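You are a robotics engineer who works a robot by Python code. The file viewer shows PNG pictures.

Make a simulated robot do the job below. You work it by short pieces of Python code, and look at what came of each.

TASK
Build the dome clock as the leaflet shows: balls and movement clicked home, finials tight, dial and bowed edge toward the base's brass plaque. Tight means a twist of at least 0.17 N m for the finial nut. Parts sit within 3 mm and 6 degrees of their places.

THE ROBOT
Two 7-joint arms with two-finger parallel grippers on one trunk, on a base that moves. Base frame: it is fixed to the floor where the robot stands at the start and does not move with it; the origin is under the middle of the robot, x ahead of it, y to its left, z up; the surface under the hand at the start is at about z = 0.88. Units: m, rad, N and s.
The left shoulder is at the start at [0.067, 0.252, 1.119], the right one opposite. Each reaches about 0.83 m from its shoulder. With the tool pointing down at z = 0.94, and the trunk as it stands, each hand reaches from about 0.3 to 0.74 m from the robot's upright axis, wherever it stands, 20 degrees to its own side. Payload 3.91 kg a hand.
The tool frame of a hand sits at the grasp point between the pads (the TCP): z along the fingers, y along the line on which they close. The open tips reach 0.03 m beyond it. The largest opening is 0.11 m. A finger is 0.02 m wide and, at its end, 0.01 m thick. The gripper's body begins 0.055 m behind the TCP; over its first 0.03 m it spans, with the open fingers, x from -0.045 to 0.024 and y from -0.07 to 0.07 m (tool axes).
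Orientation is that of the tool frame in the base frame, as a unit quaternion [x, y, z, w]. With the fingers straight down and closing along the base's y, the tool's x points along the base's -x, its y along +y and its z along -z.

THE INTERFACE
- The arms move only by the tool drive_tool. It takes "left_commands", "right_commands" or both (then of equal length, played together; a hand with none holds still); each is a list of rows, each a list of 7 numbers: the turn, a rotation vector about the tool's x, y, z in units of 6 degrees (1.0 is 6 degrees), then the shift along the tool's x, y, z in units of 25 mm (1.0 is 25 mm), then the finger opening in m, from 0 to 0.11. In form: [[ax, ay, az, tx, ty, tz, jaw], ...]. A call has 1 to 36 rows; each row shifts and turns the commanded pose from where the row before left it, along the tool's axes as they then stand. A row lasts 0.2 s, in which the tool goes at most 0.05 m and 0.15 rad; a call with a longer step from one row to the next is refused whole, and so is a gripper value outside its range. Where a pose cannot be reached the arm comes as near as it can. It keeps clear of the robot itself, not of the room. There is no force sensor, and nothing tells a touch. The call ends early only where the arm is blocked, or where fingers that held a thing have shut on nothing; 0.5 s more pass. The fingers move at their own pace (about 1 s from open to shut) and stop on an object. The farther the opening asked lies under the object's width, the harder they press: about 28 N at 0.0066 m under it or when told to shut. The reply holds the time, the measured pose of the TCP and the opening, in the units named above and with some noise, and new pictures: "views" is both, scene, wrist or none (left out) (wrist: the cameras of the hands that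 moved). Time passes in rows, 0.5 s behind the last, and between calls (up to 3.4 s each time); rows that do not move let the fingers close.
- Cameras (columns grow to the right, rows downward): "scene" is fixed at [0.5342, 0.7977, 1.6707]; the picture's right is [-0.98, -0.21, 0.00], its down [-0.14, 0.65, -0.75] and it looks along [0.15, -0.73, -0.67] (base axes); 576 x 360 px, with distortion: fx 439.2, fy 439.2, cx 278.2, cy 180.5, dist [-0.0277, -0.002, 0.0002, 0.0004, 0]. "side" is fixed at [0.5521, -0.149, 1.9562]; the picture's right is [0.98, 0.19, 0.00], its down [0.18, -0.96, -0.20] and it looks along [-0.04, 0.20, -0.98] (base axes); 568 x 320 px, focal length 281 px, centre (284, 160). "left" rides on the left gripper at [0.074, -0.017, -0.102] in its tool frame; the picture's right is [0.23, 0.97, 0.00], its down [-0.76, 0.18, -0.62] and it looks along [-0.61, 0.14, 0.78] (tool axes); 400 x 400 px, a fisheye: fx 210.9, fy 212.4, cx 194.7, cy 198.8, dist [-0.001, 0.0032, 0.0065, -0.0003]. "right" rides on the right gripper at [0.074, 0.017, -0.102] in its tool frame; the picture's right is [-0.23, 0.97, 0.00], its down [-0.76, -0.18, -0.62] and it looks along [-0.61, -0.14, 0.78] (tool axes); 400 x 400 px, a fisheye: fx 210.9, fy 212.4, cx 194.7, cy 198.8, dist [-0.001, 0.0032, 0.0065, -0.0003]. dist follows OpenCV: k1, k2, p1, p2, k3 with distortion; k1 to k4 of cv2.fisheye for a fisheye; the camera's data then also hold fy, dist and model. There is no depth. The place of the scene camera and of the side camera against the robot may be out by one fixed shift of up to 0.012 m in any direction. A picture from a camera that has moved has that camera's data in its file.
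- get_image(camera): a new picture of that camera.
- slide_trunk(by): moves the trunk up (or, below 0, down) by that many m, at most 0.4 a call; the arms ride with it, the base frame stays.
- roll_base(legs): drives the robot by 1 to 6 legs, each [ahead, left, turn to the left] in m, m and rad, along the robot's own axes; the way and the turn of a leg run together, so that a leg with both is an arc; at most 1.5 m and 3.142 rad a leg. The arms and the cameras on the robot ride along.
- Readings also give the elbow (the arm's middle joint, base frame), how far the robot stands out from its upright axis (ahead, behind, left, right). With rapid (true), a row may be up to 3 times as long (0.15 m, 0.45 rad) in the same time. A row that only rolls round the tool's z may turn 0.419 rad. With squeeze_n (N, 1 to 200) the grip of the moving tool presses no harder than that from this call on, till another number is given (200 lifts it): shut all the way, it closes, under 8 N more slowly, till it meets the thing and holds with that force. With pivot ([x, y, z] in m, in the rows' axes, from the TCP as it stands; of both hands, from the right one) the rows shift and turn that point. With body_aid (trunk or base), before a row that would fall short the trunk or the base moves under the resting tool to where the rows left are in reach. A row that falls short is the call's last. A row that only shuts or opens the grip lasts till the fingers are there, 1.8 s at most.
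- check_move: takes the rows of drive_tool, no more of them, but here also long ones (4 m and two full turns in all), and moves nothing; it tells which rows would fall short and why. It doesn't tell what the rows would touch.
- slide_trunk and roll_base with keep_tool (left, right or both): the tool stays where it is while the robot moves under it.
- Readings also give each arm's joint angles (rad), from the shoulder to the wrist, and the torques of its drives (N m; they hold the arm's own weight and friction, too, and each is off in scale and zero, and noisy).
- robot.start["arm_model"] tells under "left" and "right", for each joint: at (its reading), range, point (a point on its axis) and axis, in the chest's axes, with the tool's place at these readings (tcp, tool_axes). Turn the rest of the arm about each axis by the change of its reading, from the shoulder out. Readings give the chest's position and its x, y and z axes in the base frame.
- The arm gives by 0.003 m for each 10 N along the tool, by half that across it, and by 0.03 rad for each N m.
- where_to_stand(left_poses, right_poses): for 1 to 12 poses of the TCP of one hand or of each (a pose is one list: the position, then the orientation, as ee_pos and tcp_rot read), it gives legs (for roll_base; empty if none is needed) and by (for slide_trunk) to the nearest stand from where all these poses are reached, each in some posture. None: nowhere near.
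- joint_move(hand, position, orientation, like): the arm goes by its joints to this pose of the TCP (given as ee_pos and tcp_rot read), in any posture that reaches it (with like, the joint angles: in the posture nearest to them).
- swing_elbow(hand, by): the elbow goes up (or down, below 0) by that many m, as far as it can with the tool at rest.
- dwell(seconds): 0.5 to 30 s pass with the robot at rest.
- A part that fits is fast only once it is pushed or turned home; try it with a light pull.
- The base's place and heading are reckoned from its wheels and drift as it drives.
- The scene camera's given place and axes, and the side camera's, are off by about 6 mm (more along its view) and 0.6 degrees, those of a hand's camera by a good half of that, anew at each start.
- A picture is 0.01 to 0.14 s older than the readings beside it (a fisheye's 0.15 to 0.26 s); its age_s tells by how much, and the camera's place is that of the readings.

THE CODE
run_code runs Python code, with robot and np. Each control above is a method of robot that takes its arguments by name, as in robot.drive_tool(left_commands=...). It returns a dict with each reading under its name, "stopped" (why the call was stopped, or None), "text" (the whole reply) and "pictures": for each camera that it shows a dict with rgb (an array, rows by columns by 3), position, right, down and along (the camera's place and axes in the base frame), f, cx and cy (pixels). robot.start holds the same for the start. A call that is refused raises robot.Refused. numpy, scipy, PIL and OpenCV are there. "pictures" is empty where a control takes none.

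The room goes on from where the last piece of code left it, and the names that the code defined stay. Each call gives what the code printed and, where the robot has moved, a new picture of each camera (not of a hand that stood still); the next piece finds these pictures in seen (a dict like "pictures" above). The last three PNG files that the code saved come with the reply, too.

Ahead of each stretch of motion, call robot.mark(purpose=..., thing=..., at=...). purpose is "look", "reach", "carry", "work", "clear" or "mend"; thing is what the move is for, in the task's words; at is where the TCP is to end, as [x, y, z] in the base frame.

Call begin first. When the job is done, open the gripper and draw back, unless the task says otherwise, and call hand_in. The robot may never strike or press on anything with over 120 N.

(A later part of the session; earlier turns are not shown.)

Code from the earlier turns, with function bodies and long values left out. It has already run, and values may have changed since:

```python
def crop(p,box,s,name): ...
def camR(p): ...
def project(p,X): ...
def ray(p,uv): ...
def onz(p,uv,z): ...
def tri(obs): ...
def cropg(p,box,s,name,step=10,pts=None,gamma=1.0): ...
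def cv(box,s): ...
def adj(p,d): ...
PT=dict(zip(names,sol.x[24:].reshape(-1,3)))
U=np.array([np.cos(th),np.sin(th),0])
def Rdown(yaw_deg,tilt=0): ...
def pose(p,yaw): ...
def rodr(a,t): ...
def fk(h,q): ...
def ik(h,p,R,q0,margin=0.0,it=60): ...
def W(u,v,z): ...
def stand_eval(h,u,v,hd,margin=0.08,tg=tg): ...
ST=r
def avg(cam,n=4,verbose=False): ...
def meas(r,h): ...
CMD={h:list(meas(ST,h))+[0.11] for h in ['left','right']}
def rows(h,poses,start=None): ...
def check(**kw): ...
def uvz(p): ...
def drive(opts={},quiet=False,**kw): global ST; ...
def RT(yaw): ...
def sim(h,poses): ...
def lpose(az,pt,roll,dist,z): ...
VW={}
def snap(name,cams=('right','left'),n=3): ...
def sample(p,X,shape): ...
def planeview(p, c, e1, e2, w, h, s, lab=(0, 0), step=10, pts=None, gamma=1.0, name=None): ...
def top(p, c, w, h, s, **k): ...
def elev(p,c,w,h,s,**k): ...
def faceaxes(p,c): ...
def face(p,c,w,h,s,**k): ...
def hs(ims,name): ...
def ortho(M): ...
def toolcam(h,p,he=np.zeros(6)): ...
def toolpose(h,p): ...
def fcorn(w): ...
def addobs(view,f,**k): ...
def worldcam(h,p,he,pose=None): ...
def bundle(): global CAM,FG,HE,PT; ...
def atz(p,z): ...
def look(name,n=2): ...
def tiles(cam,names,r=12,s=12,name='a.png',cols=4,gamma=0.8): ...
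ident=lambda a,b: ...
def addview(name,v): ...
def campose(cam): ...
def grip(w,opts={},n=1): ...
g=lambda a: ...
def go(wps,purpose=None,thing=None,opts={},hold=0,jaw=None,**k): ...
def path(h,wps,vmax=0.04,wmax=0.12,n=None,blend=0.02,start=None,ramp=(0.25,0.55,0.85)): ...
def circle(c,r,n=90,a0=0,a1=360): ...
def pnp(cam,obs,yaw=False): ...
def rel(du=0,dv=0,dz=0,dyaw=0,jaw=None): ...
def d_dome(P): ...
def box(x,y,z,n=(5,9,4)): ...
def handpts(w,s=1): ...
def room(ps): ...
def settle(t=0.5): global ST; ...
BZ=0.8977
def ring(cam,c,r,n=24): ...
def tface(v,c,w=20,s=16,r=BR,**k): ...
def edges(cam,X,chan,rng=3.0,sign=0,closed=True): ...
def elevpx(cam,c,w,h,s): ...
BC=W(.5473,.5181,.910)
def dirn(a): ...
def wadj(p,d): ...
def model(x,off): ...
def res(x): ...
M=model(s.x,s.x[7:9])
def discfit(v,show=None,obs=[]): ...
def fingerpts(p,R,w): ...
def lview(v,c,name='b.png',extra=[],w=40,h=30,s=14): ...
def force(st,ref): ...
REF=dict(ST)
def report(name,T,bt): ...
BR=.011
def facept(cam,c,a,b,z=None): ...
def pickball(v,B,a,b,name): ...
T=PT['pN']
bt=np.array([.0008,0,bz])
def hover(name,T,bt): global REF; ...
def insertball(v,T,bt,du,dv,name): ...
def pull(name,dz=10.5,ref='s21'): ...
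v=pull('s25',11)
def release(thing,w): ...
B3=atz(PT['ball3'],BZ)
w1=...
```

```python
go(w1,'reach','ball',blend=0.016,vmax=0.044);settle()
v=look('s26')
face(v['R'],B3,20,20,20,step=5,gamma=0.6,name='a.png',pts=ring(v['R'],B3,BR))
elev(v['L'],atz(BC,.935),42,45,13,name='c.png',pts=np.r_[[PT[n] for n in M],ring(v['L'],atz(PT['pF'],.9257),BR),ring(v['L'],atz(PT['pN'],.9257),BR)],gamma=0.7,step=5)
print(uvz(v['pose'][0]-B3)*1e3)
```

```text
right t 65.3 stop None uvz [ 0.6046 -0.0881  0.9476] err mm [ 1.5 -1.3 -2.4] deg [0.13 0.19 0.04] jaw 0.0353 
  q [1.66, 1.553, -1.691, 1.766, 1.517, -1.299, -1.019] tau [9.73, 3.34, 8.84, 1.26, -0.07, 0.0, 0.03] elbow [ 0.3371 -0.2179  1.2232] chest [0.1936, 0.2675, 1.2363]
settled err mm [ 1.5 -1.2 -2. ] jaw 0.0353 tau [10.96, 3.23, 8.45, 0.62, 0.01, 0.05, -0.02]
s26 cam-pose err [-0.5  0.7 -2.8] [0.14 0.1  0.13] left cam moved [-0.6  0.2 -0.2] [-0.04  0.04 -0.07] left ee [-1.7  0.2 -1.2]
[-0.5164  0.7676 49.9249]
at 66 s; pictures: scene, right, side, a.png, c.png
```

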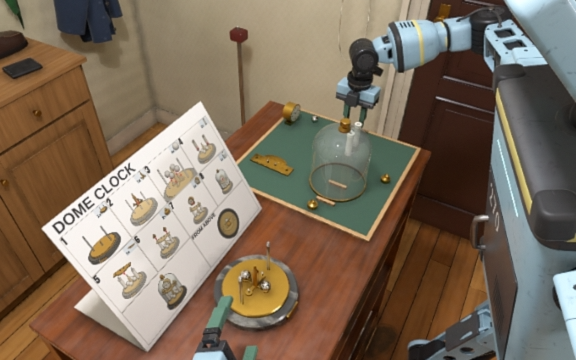

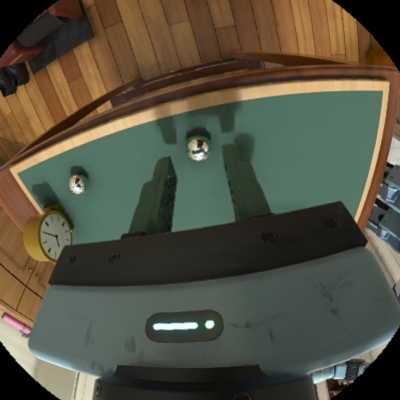

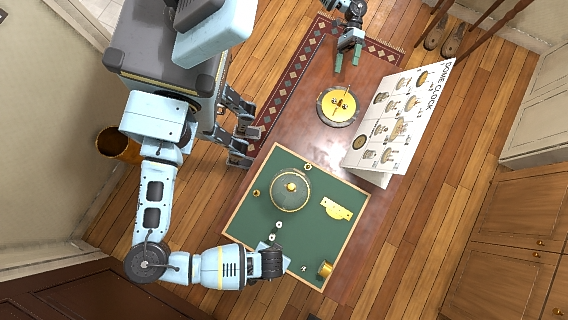

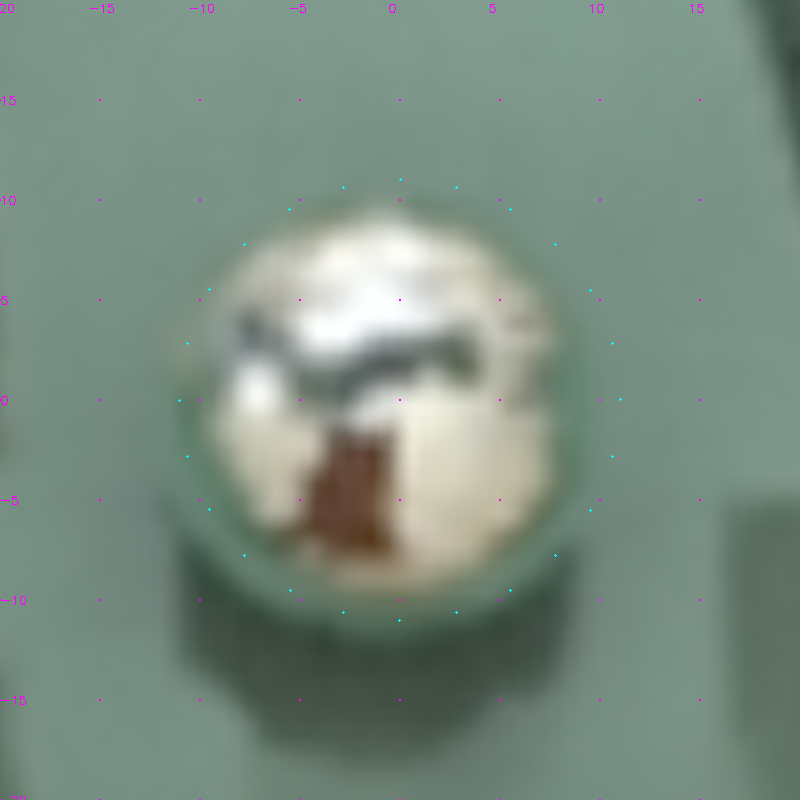

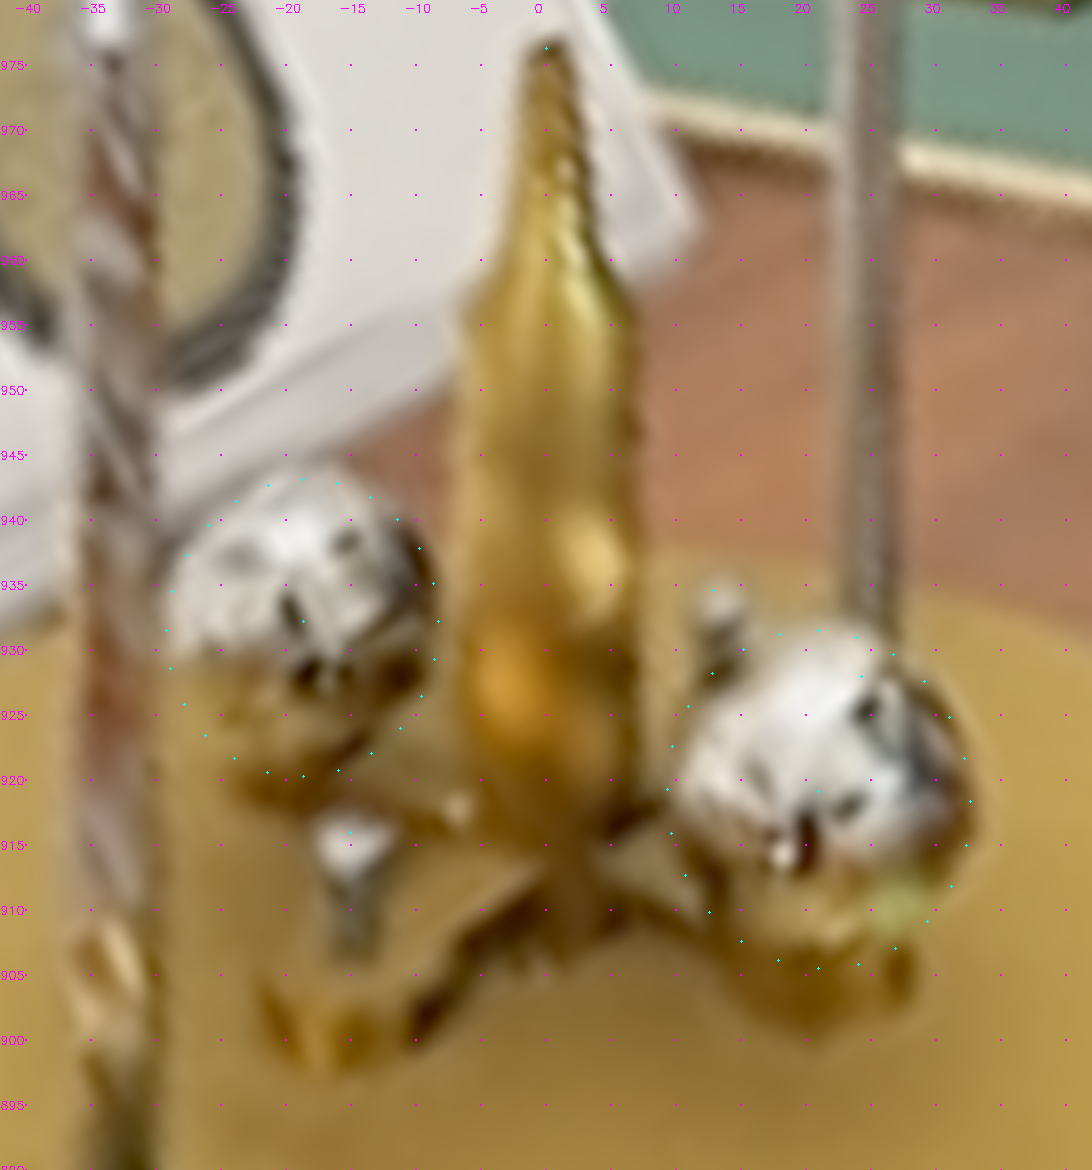

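```python
v=pickball(v,B3,-0.9,-0.8,'s27')
bz=v['pose'][0][2]-BZ;print(bz);bt=np.array([0,0,bz])
tface(v,bt,r=.011,name='c.png',gamma=.6)
T=PT['pR']+.0003*U
w=[(atz(CMD['right'][0],1.14),RT(90),0),(W(.59,.13,1.15),RT(90),0),(atz(T,1.07)-.0005*U,RT(90),0),(atz(T,0.965)-.0005*U,RT(90),0)]
room(path('right',w,blend=.012))
if 0.018<ST['right_gripper_width']<0.023:
    r=go(w,'carry','ball',blend=0.012,vmax=0.04)
    if not r['stopped']: v=hover('s28',T,bt)
```

```text
corr [ -0.5421  -1.4525 -26.9249]
right t 67.0 stop None uvz [ 0.6025 -0.0881  0.9212] err mm [-0.1  0.1 -1.9] deg [0.23 0.12 0.04] jaw 0.0353 
  q [1.609, 1.536, -1.719, 1.744, 1.503, -1.22, -1.019] tau [9.63, 3.99, 8.0, 0.16, -0.02, -0.06, -0.01] elbow [ 0.3414 -0.2148  1.2164] chest [0.1936, 0.2676, 1.2363]
right t 67.6 stop None uvz [ 0.6026 -0.0882  0.9214] err mm [-0.   0.  -1.7] deg [0.23 0.12 0.04] jaw 0.0207 
  q [1.609, 1.536, -1.717, 1.744, 1.503, -1.22, -1.019] tau [9.96, 3.82, 7.98, 0.49, -0.08, -0.06, 0.01] elbow [ 0.3414 -0.2148  1.2164] chest [0.1936, 0.2676, 1.2363]
s27 cam-pose err [-0.4 -0.1 -2.7] [0.16 0.18 0.11] left cam moved [-0.6  0.2 -0.2] [-0.04  0.03 -0.08] left ee [-1.7  0.2 -1.2]
0.023177272828812878
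room: hand-dome, arm-dome, hand-leaflet, arm-leaflet, lefthand, -ik, q7 margin [ 0.033   0.053   0.1008  0.1654  0.0835 -0.0001  1.9826]
every row is in reach
right t 73.2 stop None uvz [0.5473 0.4945 0.9626] err mm [ 0.2  0.6 -2.4] deg [ 0.07  0.09 -0.06] jaw 0.0207 
  q [1.693, 0.105, -1.628, 1.316, 1.466, -1.471, -0.017] tau [22.21, -0.38, 8.74, 1.4, -0.1, 0.1, 0.09] elbow [0.5114 0.1897 1.1874] chest [0.1939, 0.2675, 1.2359]
settled err mm [ 0.2  0.4 -2.2] jaw 0.0207 tau [23.04, -0.1, 8.03, 1.13, 0.0, 0.0, 0.08]
s28 cam-pose err [-0.8  1.  -1.5] [-0.02  0.07  0.08] left cam moved [-0.5  0.1 -0.3] [-0.04  0.04 -0.08] left ee [-1.6  0.1 -1.2]
discfit n 101 rms 0.25 tool [546.37 493.95 964.  ] minus cmd [-0.79 -0.01 -1.  ]
ball-peg [-1.32  0.   14.81]
at 74 s; pictures: scene, right, side, c.png, b.png, a.png
```

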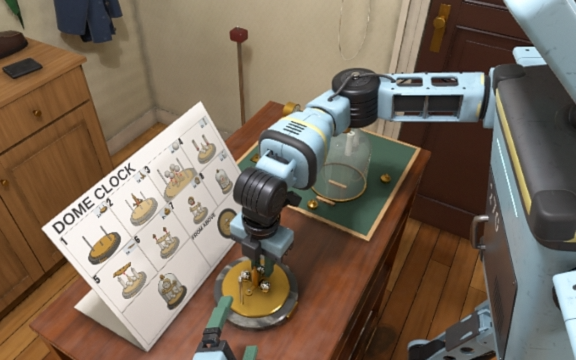

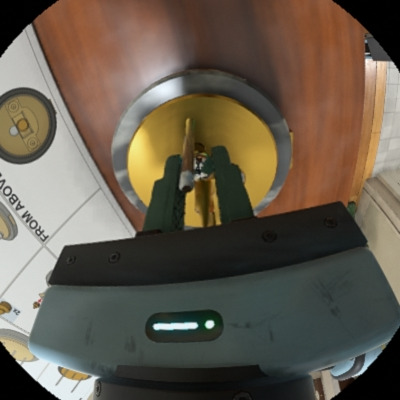

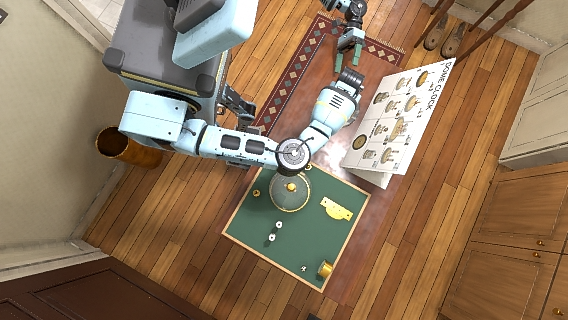

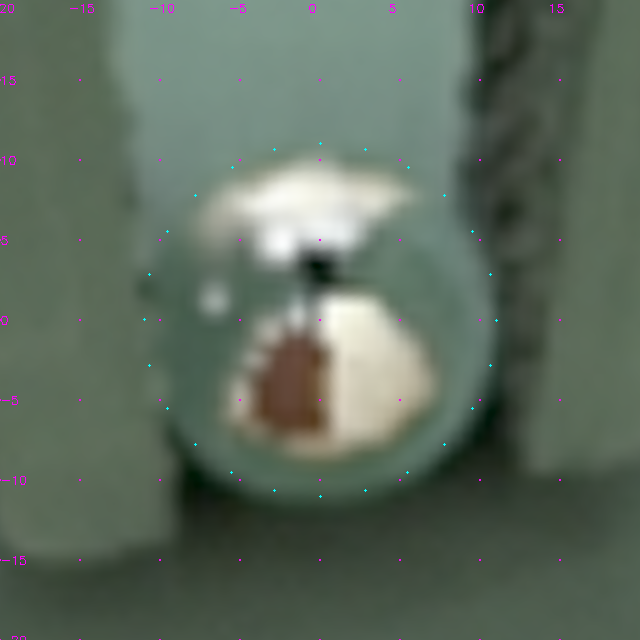

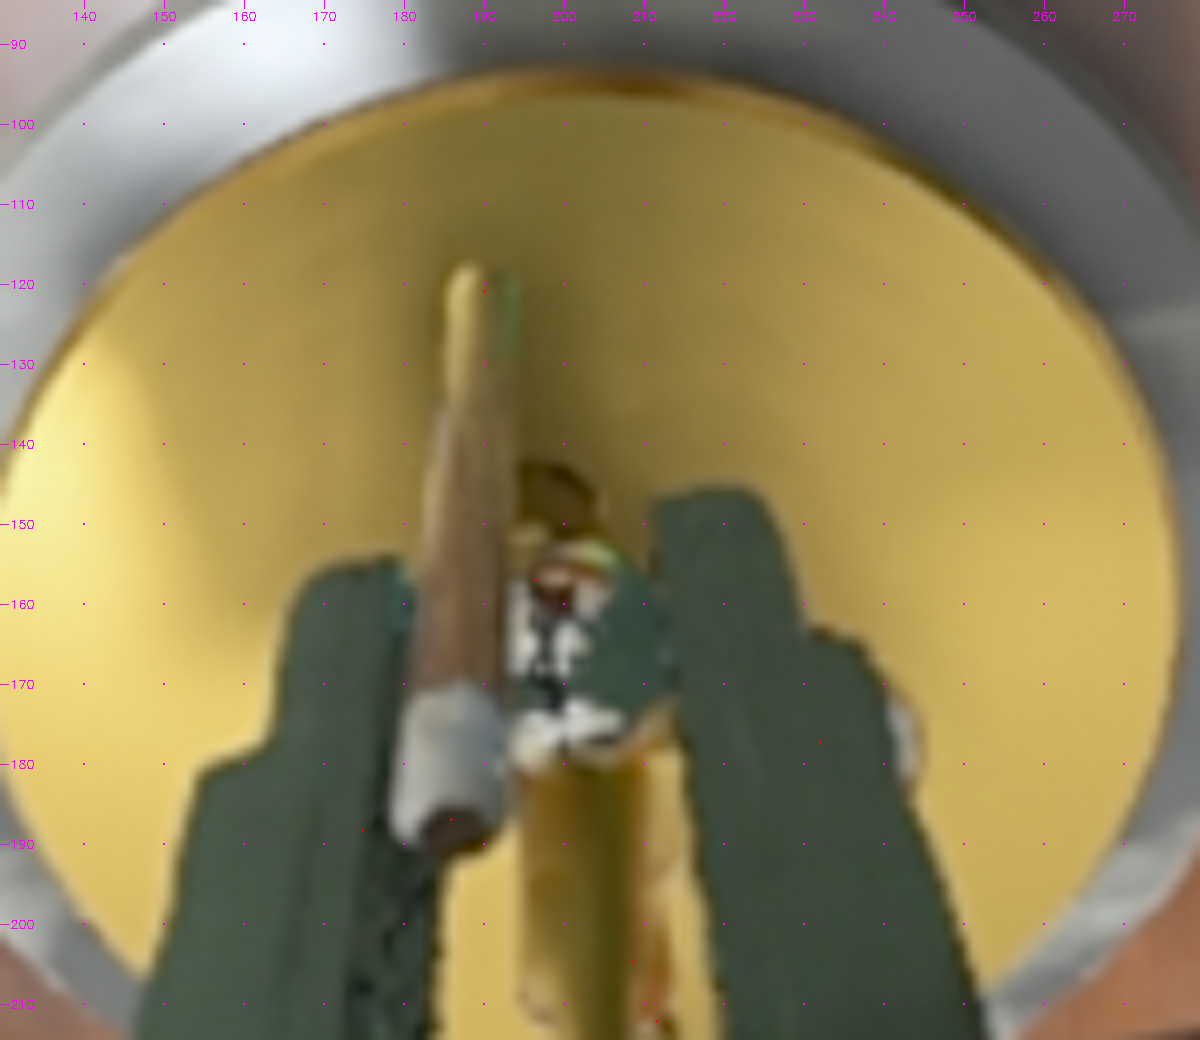

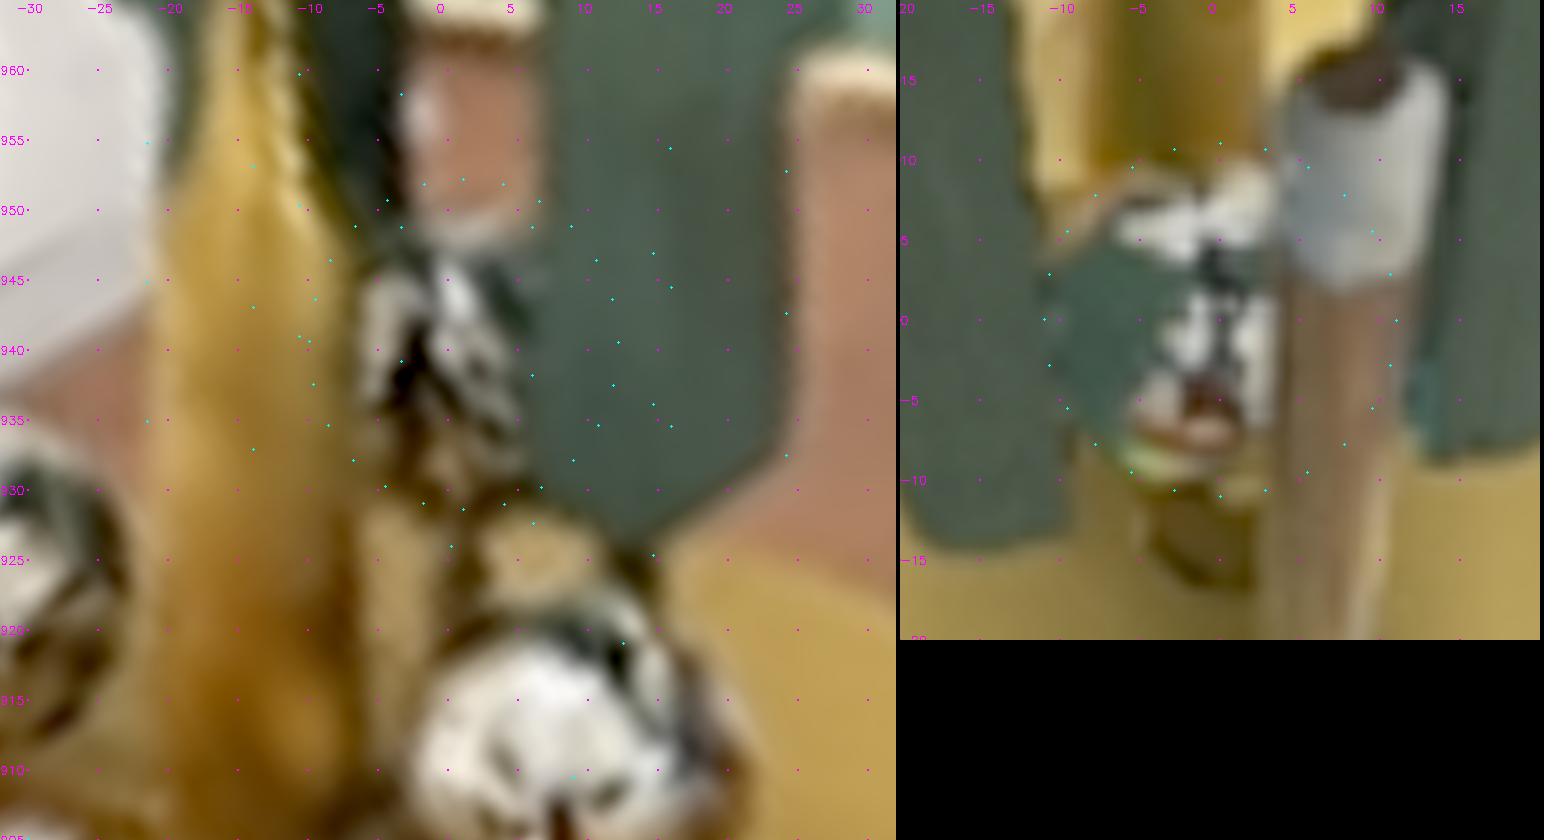

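```python
bt=np.array([.0006,0,bz])
v=insertball(v,T,bt,0.9,0.5,'s29')
```

```text
right t 74.8 stop None uvz [0.549  0.4935 0.952 ] err mm [ 1.  -0.9 -1.9] deg [ 0.07  0.09 -0.06] jaw 0.0202 
  q [1.674, 0.101, -1.635, 1.3, 1.45, -1.457, -0.026] tau [22.46, -1.35, 8.52, 0.68, 0.05, 0.02, 0.0] elbow [0.5119 0.1899 1.1812] chest [0.1939, 0.2676, 1.2359]
force [ 0.2 -0.3 -0.2] lag 0.32352863462792314
right t 75.9 stop None uvz [0.5486 0.4934 0.9453] err mm [ 0.5 -1.1  3.9] deg [-0.09  0.07  0.2 ] jaw 0.0206 
  q [1.66, 0.098, -1.637, 1.286, 1.442, -1.449, -0.038] tau [16.77, -0.71, 4.8, 0.12, -0.44, 0.56, 0.1] elbow [0.5084 0.1895 1.1747] chest [0.1928, 0.2674, 1.2369]
settled err mm [ 0.7 -1.   3.9] jaw 0.0203 tau [17.12, -0.53, 4.81, 0.48, -0.34, 0.58, 0.09]
s29 cam-pose err [0.9 0.8 3. ] [ 0.01 -0.03  0.15] left cam moved [-2.  -0.7 -0.9] [ 0.04  0.1  -0.09] left ee [-2.1 -0.  -1.4]
discfit n 99 rms 0.27 tool [547.74 494.27 945.44] minus cmd [-0.32 -0.19  4.06]
force [-1.7 -3.1 13.2]
ball-peg [ 0.1  -0.27 -3.75]
at 76 s; pictures: scene, right, side, a.png
```

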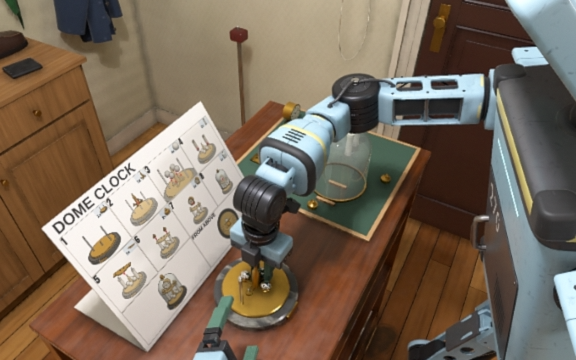

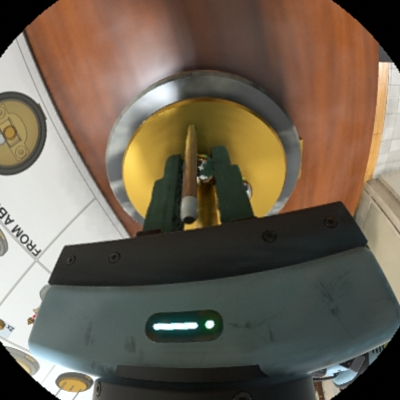

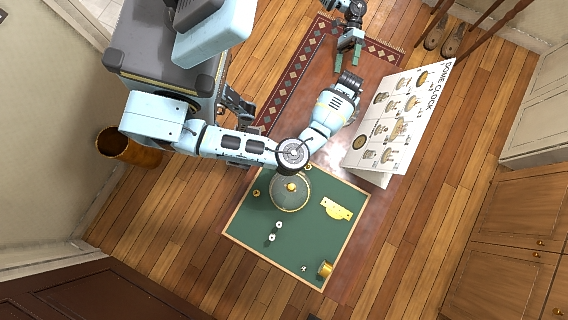

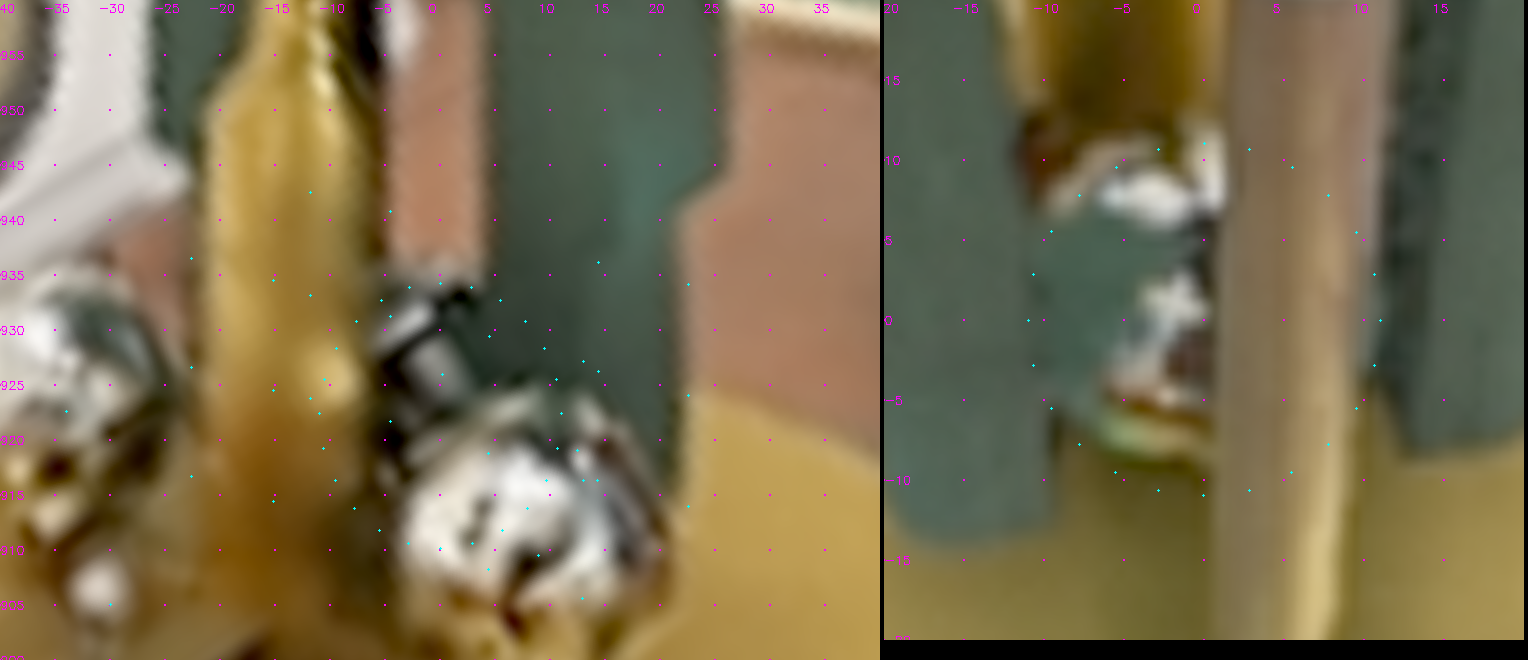

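```python
v=pull('s30',11,'s26')
hs([cropg(VW[k]['right'],(160,130,260,230),7,None,gamma=0.7) for k in ['s29','s30']],'a.png')
```

```text
right t 77.3 stop None uvz [0.5473 0.4931 0.9508] err mm [-0.8 -1.3 -1.6] deg [ 0.    0.   -0.06] jaw 0.0203 
  q [1.669, 0.101, -1.632, 1.299, 1.443, -1.459, -0.028] tau [23.19, -0.99, 8.91, 0.52, -0.02, 0.01, -0.05] elbow [0.5086 0.1867 1.1768] chest [0.1939, 0.2683, 1.2354]
settled err mm [-0.5 -1.2 -1.5] jaw 0.0203 tau [23.29, -0.91, 8.73, 1.01, -0.08, 0.08, -0.01]
s30 cam-pose err [ 0.1  0.9 -2.3] [-0.1   0.01  0.09] left cam moved [-0.6 -0.8  0.1] [ 0.08 -0.1  -0.12] left ee [-1.9  1.  -0.6]
discfit n 96 rms 0.21 tool [548.11 494.28 950.75] minus cmd [ 0.05 -0.18 -1.63]
force [-0.3 -0.5 -1.2]
at 78 s; pictures: scene, right, side, b.png, a.png
```

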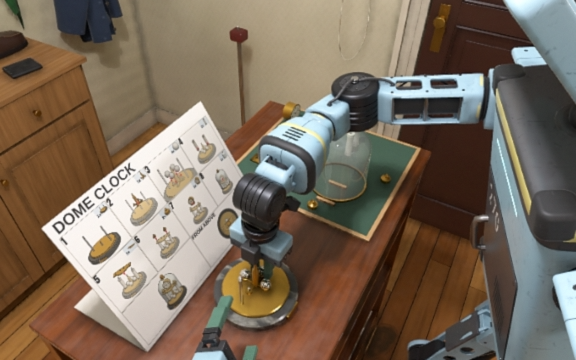

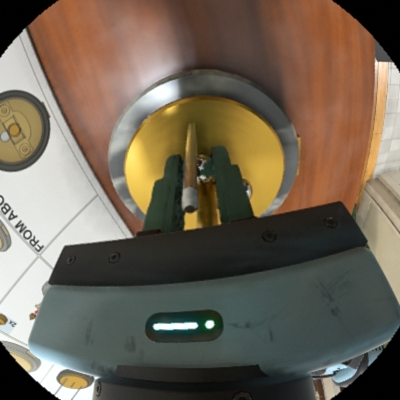

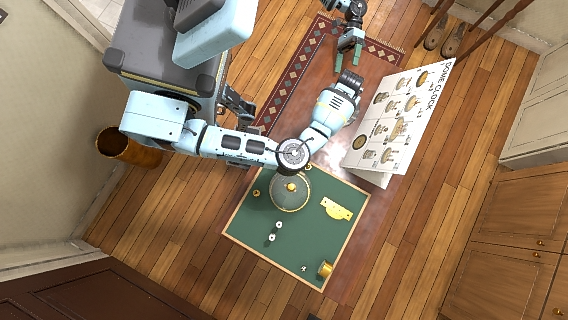

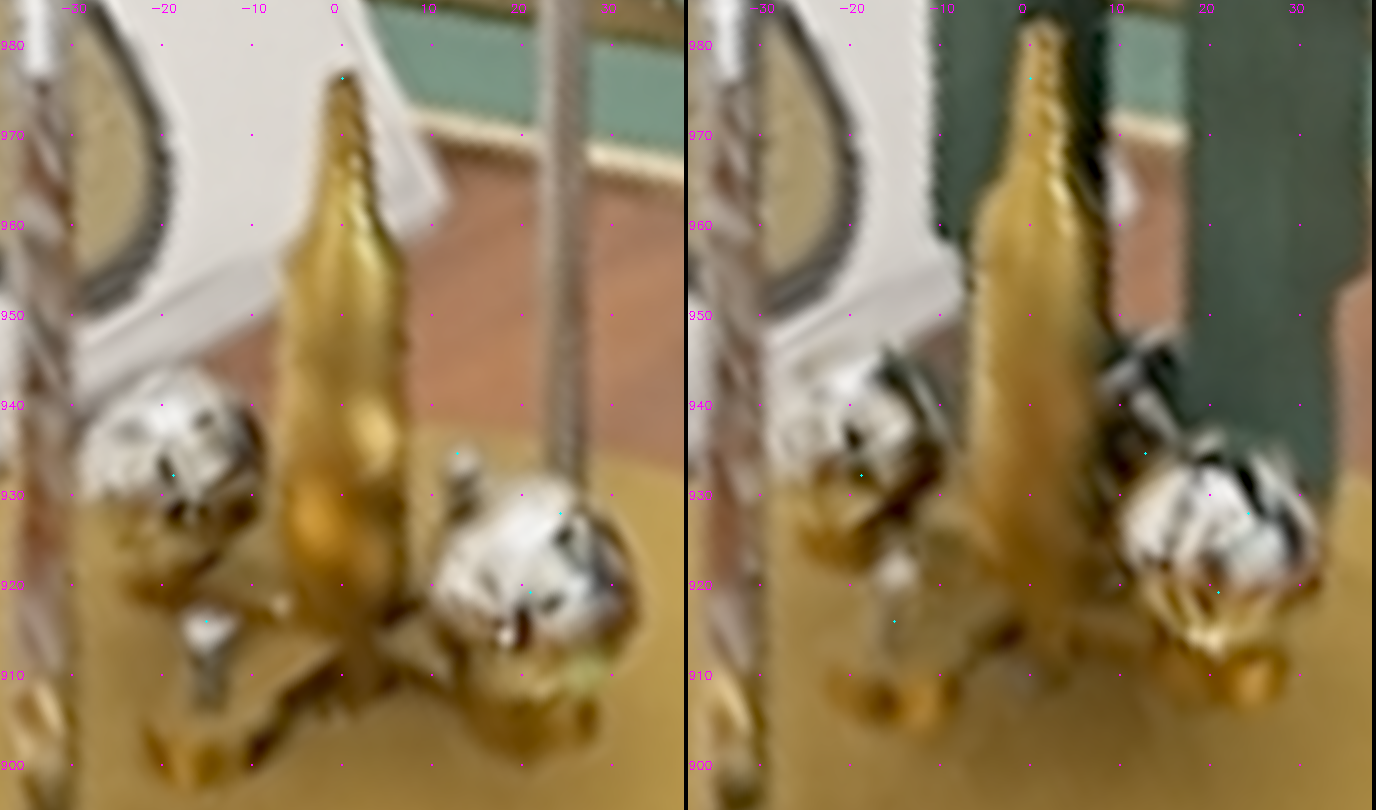

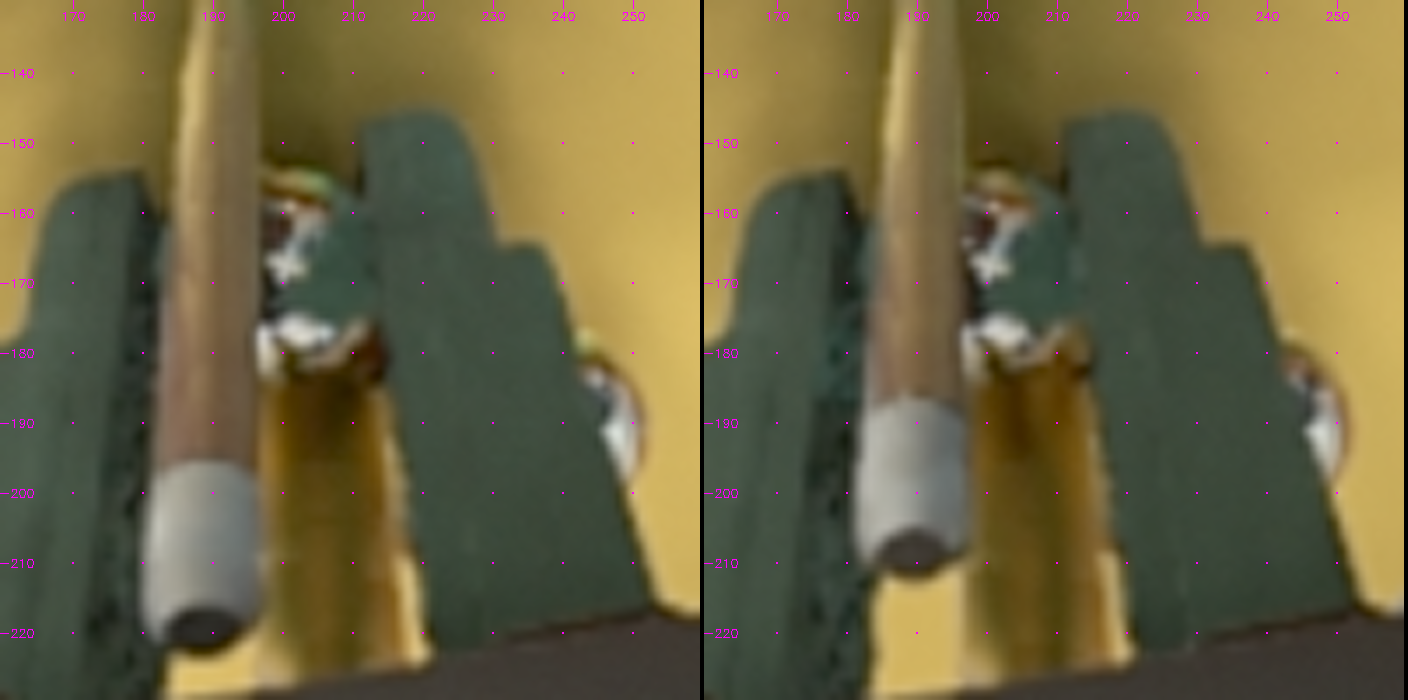

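```python
go([rel(-0.3,0,-5.2)],'work','ball',n=2)
release('ball',0.032)
B4=atz(PT['ball4'],BZ)+W(-.0005,.0005,0)
w1=[(atz(CMD['right'][0],1.08),RT(90),0.032),(W(.675,.13,1.10),RT(90),0.035),(atz(B4,1.07),RT(90),0.035),(atz(B4,0.952),RT(90),0.035)]
room(path('right',w1+[(atz(B4,0.921),RT(90),0.036)],blend=.014))
go(w1,'reach','ball',blend=0.014,vmax=0.044);settle()
v=look('s31')
face(v['R'],B4,20,20,20,step=5,gamma=0.6,name='a.png',pts=ring(v['R'],B4,BR))
def ballrings(v): return np.concatenate([ring(v['L'],atz(PT[k],.9264),BR) for k in ['pF','pN','pR','pL']])
elev(v['L'],atz(BC,.935),42,45,13,name='c.png',pts=np.r_[[PT[n] for n in M],ballrings(v)[:72]],gamma=0.7,step=5)
print(uvz(v['pose'][0]-B4)*1e3)
```

```text
right t 78.5 stop None uvz [0.5488 0.4926 0.9445] err mm [ 1.1 -1.8 -2.7] deg [ 0.    0.   -0.06] jaw 0.0203 
  q [1.66, 0.098, -1.634, 1.292, 1.438, -1.452, -0.031] tau [22.73, -0.97, 7.85, 0.63, -0.12, -0.01, -0.03] elbow [0.5112 0.1915 1.178 ] chest [0.1938, 0.2684, 1.2355]
right t 79.0 stop None uvz [0.5489 0.4926 0.9447] err mm [ 1.2 -1.9 -2.5] deg [ 0.    0.   -0.06] jaw 0.0325 
  q [1.66, 0.098, -1.634, 1.292, 1.438, -1.452, -0.031] tau [22.72, -1.26, 7.84, 1.14, -0.05, 0.01, 0.07] elbow [0.5112 0.1915 1.178 ] chest [0.1938, 0.2683, 1.2355]
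room: hand-dome, arm-dome, hand-leaflet, arm-leaflet, lefthand, -ik, q7 margin [ 0.0435  0.0491  0.0923  0.1609  0.0831 -0.0001  1.7456]
every row is in reach
right t 84.1 stop None uvz [ 0.7266 -0.0831  0.9508] err mm [ 0.4 -0.9 -1.2] deg [ 0.25 -0.04  0.04] jaw 0.0351 
  q [1.578, 1.201, -1.518, 1.19, 1.557, -1.379, -1.25] tau [15.27, 4.36, 7.56, 0.52, -0.16, 0.12, 0.08] elbow [ 0.429  -0.1514  1.1985] chest [0.1938, 0.2679, 1.2377]
settled err mm [ 0.3 -0.8 -1.2] jaw 0.0351 tau [16.54, 4.66, 7.98, 0.63, -0.05, 0.02, 0.01]
s31 cam-pose err [-1.   1.4 -2.1] [0.09 0.06 0.04] left cam moved [-0.7 -0.8 -0.5] [ 0.09 -0.06 -0.11] left ee [-1.3  1.5  0.3]
[-0.3673  0.3248 52.6485]
at 85 s; pictures: scene, right, side, a.png, c.png
```

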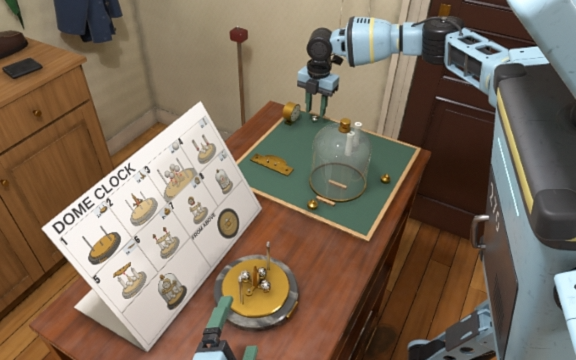

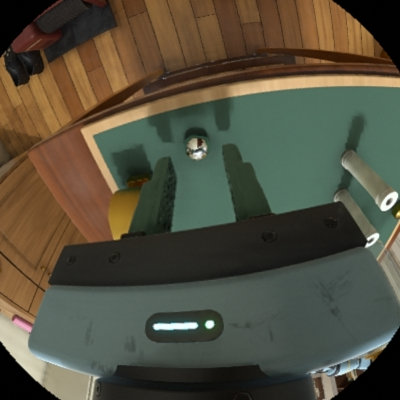

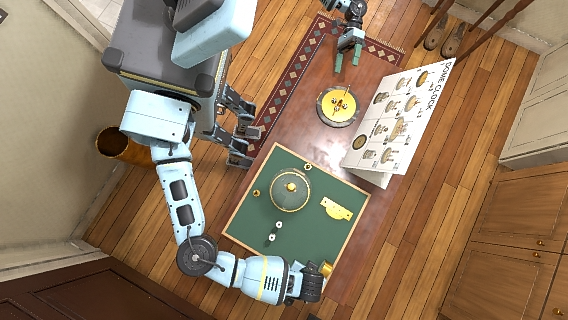

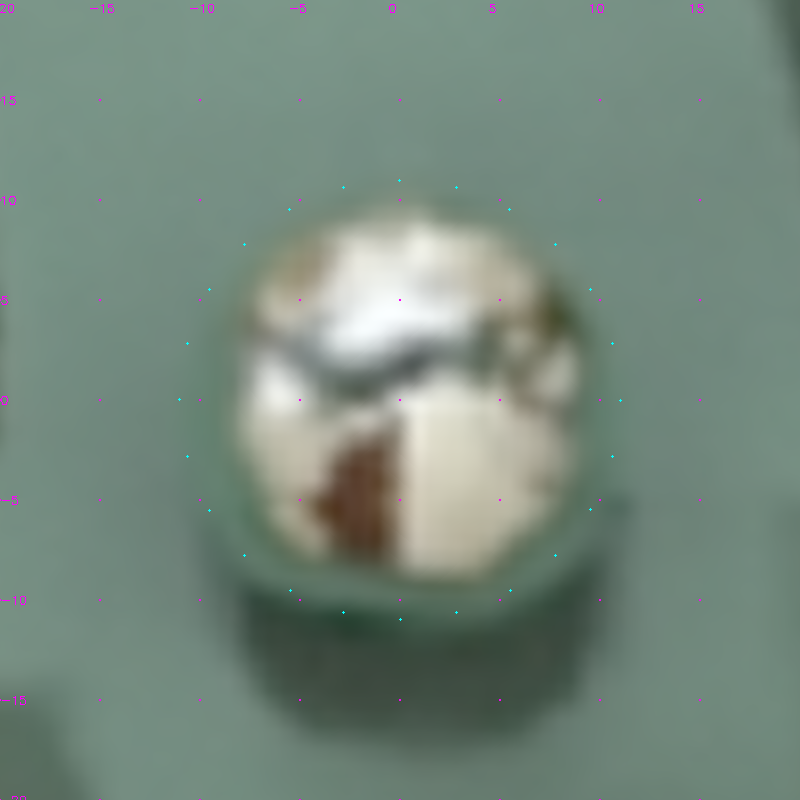

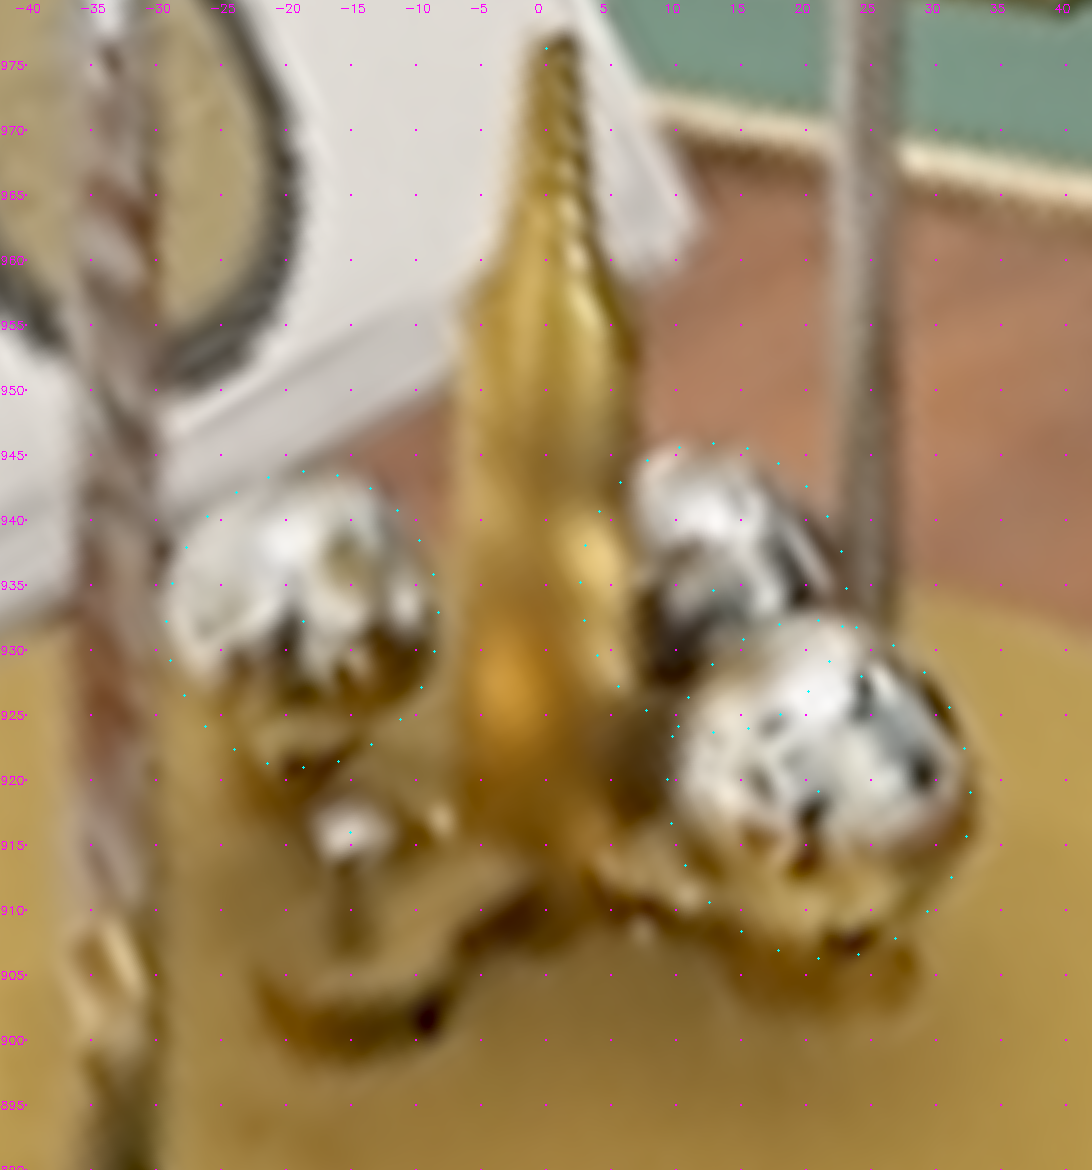

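```python
v=pickball(v,B4,0.2,-0.8,'s32')
bz=v['pose'][0][2]-BZ;print(bz);bt=np.array([0.0004,0,bz])
tface(v,bt,r=.011,name='c.png',gamma=.6)
T=PT['pL']+.0007*U
w=[(atz(CMD['right'][0],1.07),RT(90),0),(W(.675,.13,1.10),RT(90),0),(atz(T,1.07),RT(90),0),(atz(T,0.9655),RT(90),0)]
room(path('right',w,blend=.012))
if 0.018<ST['right_gripper_width']<0.023:
    r=go(w,'carry','ball',blend=0.012,vmax=0.04)
    if not r['stopped']: v=hover('s33',T,bt)
```

```text
corr [  0.3839  -1.2301 -29.6485]
right t 85.7 stop None uvz [ 0.7267 -0.0846  0.9211] err mm [ 0.1 -1.2 -1.3] deg [ 0.25 -0.04  0.04] jaw 0.0351 
  q [1.578, 1.182, -1.599, 1.161, 1.59, -1.3, -1.264] tau [16.09, 4.87, 7.82, 0.01, -0.05, 0.05, -0.01] elbow [ 0.4351 -0.1457  1.1928] chest [0.1951, 0.2674, 1.235]
right t 86.2 stop None uvz [ 0.7268 -0.0846  0.9212] err mm [ 0.2 -1.1 -1.2] deg [ 0.25 -0.04  0.04] jaw 0.0204 
  q [1.578, 1.182, -1.599, 1.161, 1.59, -1.3, -1.264] tau [16.37, 4.04, 7.04, 0.01, -0.1, 0.05, 0.05] elbow [ 0.4351 -0.1457  1.1928] chest [0.1951, 0.2675, 1.235]
s32 cam-pose err [-1.4  0.6 -0.6] [0.16 0.06 0.15] left cam moved [-0.7 -0.9 -0.4] [ 0.09 -0.07 -0.12] left ee [-1.2  1.4  0.3]
0.023792207505228813
room: hand-dome, arm-dome, hand-leaflet, arm-leaflet, lefthand, -ik, q7 margin [ 0.0488  0.0885  0.0967  0.1629  0.0355 -0.0001  1.7512]
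every row is in reach
right t 91.8 stop None uvz [0.5489 0.5412 0.9632] err mm [ 1.  -1.  -2.3] deg [ 0.25 -0.04  0.04] jaw 0.0207 
  q [1.676, -0.065, -1.602, 1.065, 1.456, -1.48, -0.101] tau [22.36, -1.48, 7.32, 1.03, -0.05, 0.14, -0.03] elbow [0.4857 0.2395 1.1876] chest [0.1946, 0.2676, 1.2364]
settled err mm [ 0.8 -0.9 -2.2] jaw 0.0207 tau [23.03, -1.04, 7.23, 1.25, 0.01, -0.02, 0.04]
s33 cam-pose err [ 1.   1.  -2.1] [ 0.13 -0.01  0.12] left cam moved [-0.7 -0.8 -0.5] [ 0.09 -0.06 -0.11] left ee [-1.2  1.6  0.3]
discfit n 129 rms 0.22 tool [547.79 543.68 963.55] minus cmd [-0.08  1.47 -1.95]
ball-peg [-0.07  1.15 13.74]
at 92 s; pictures: scene, right, side, c.png, b.png, a.png
```

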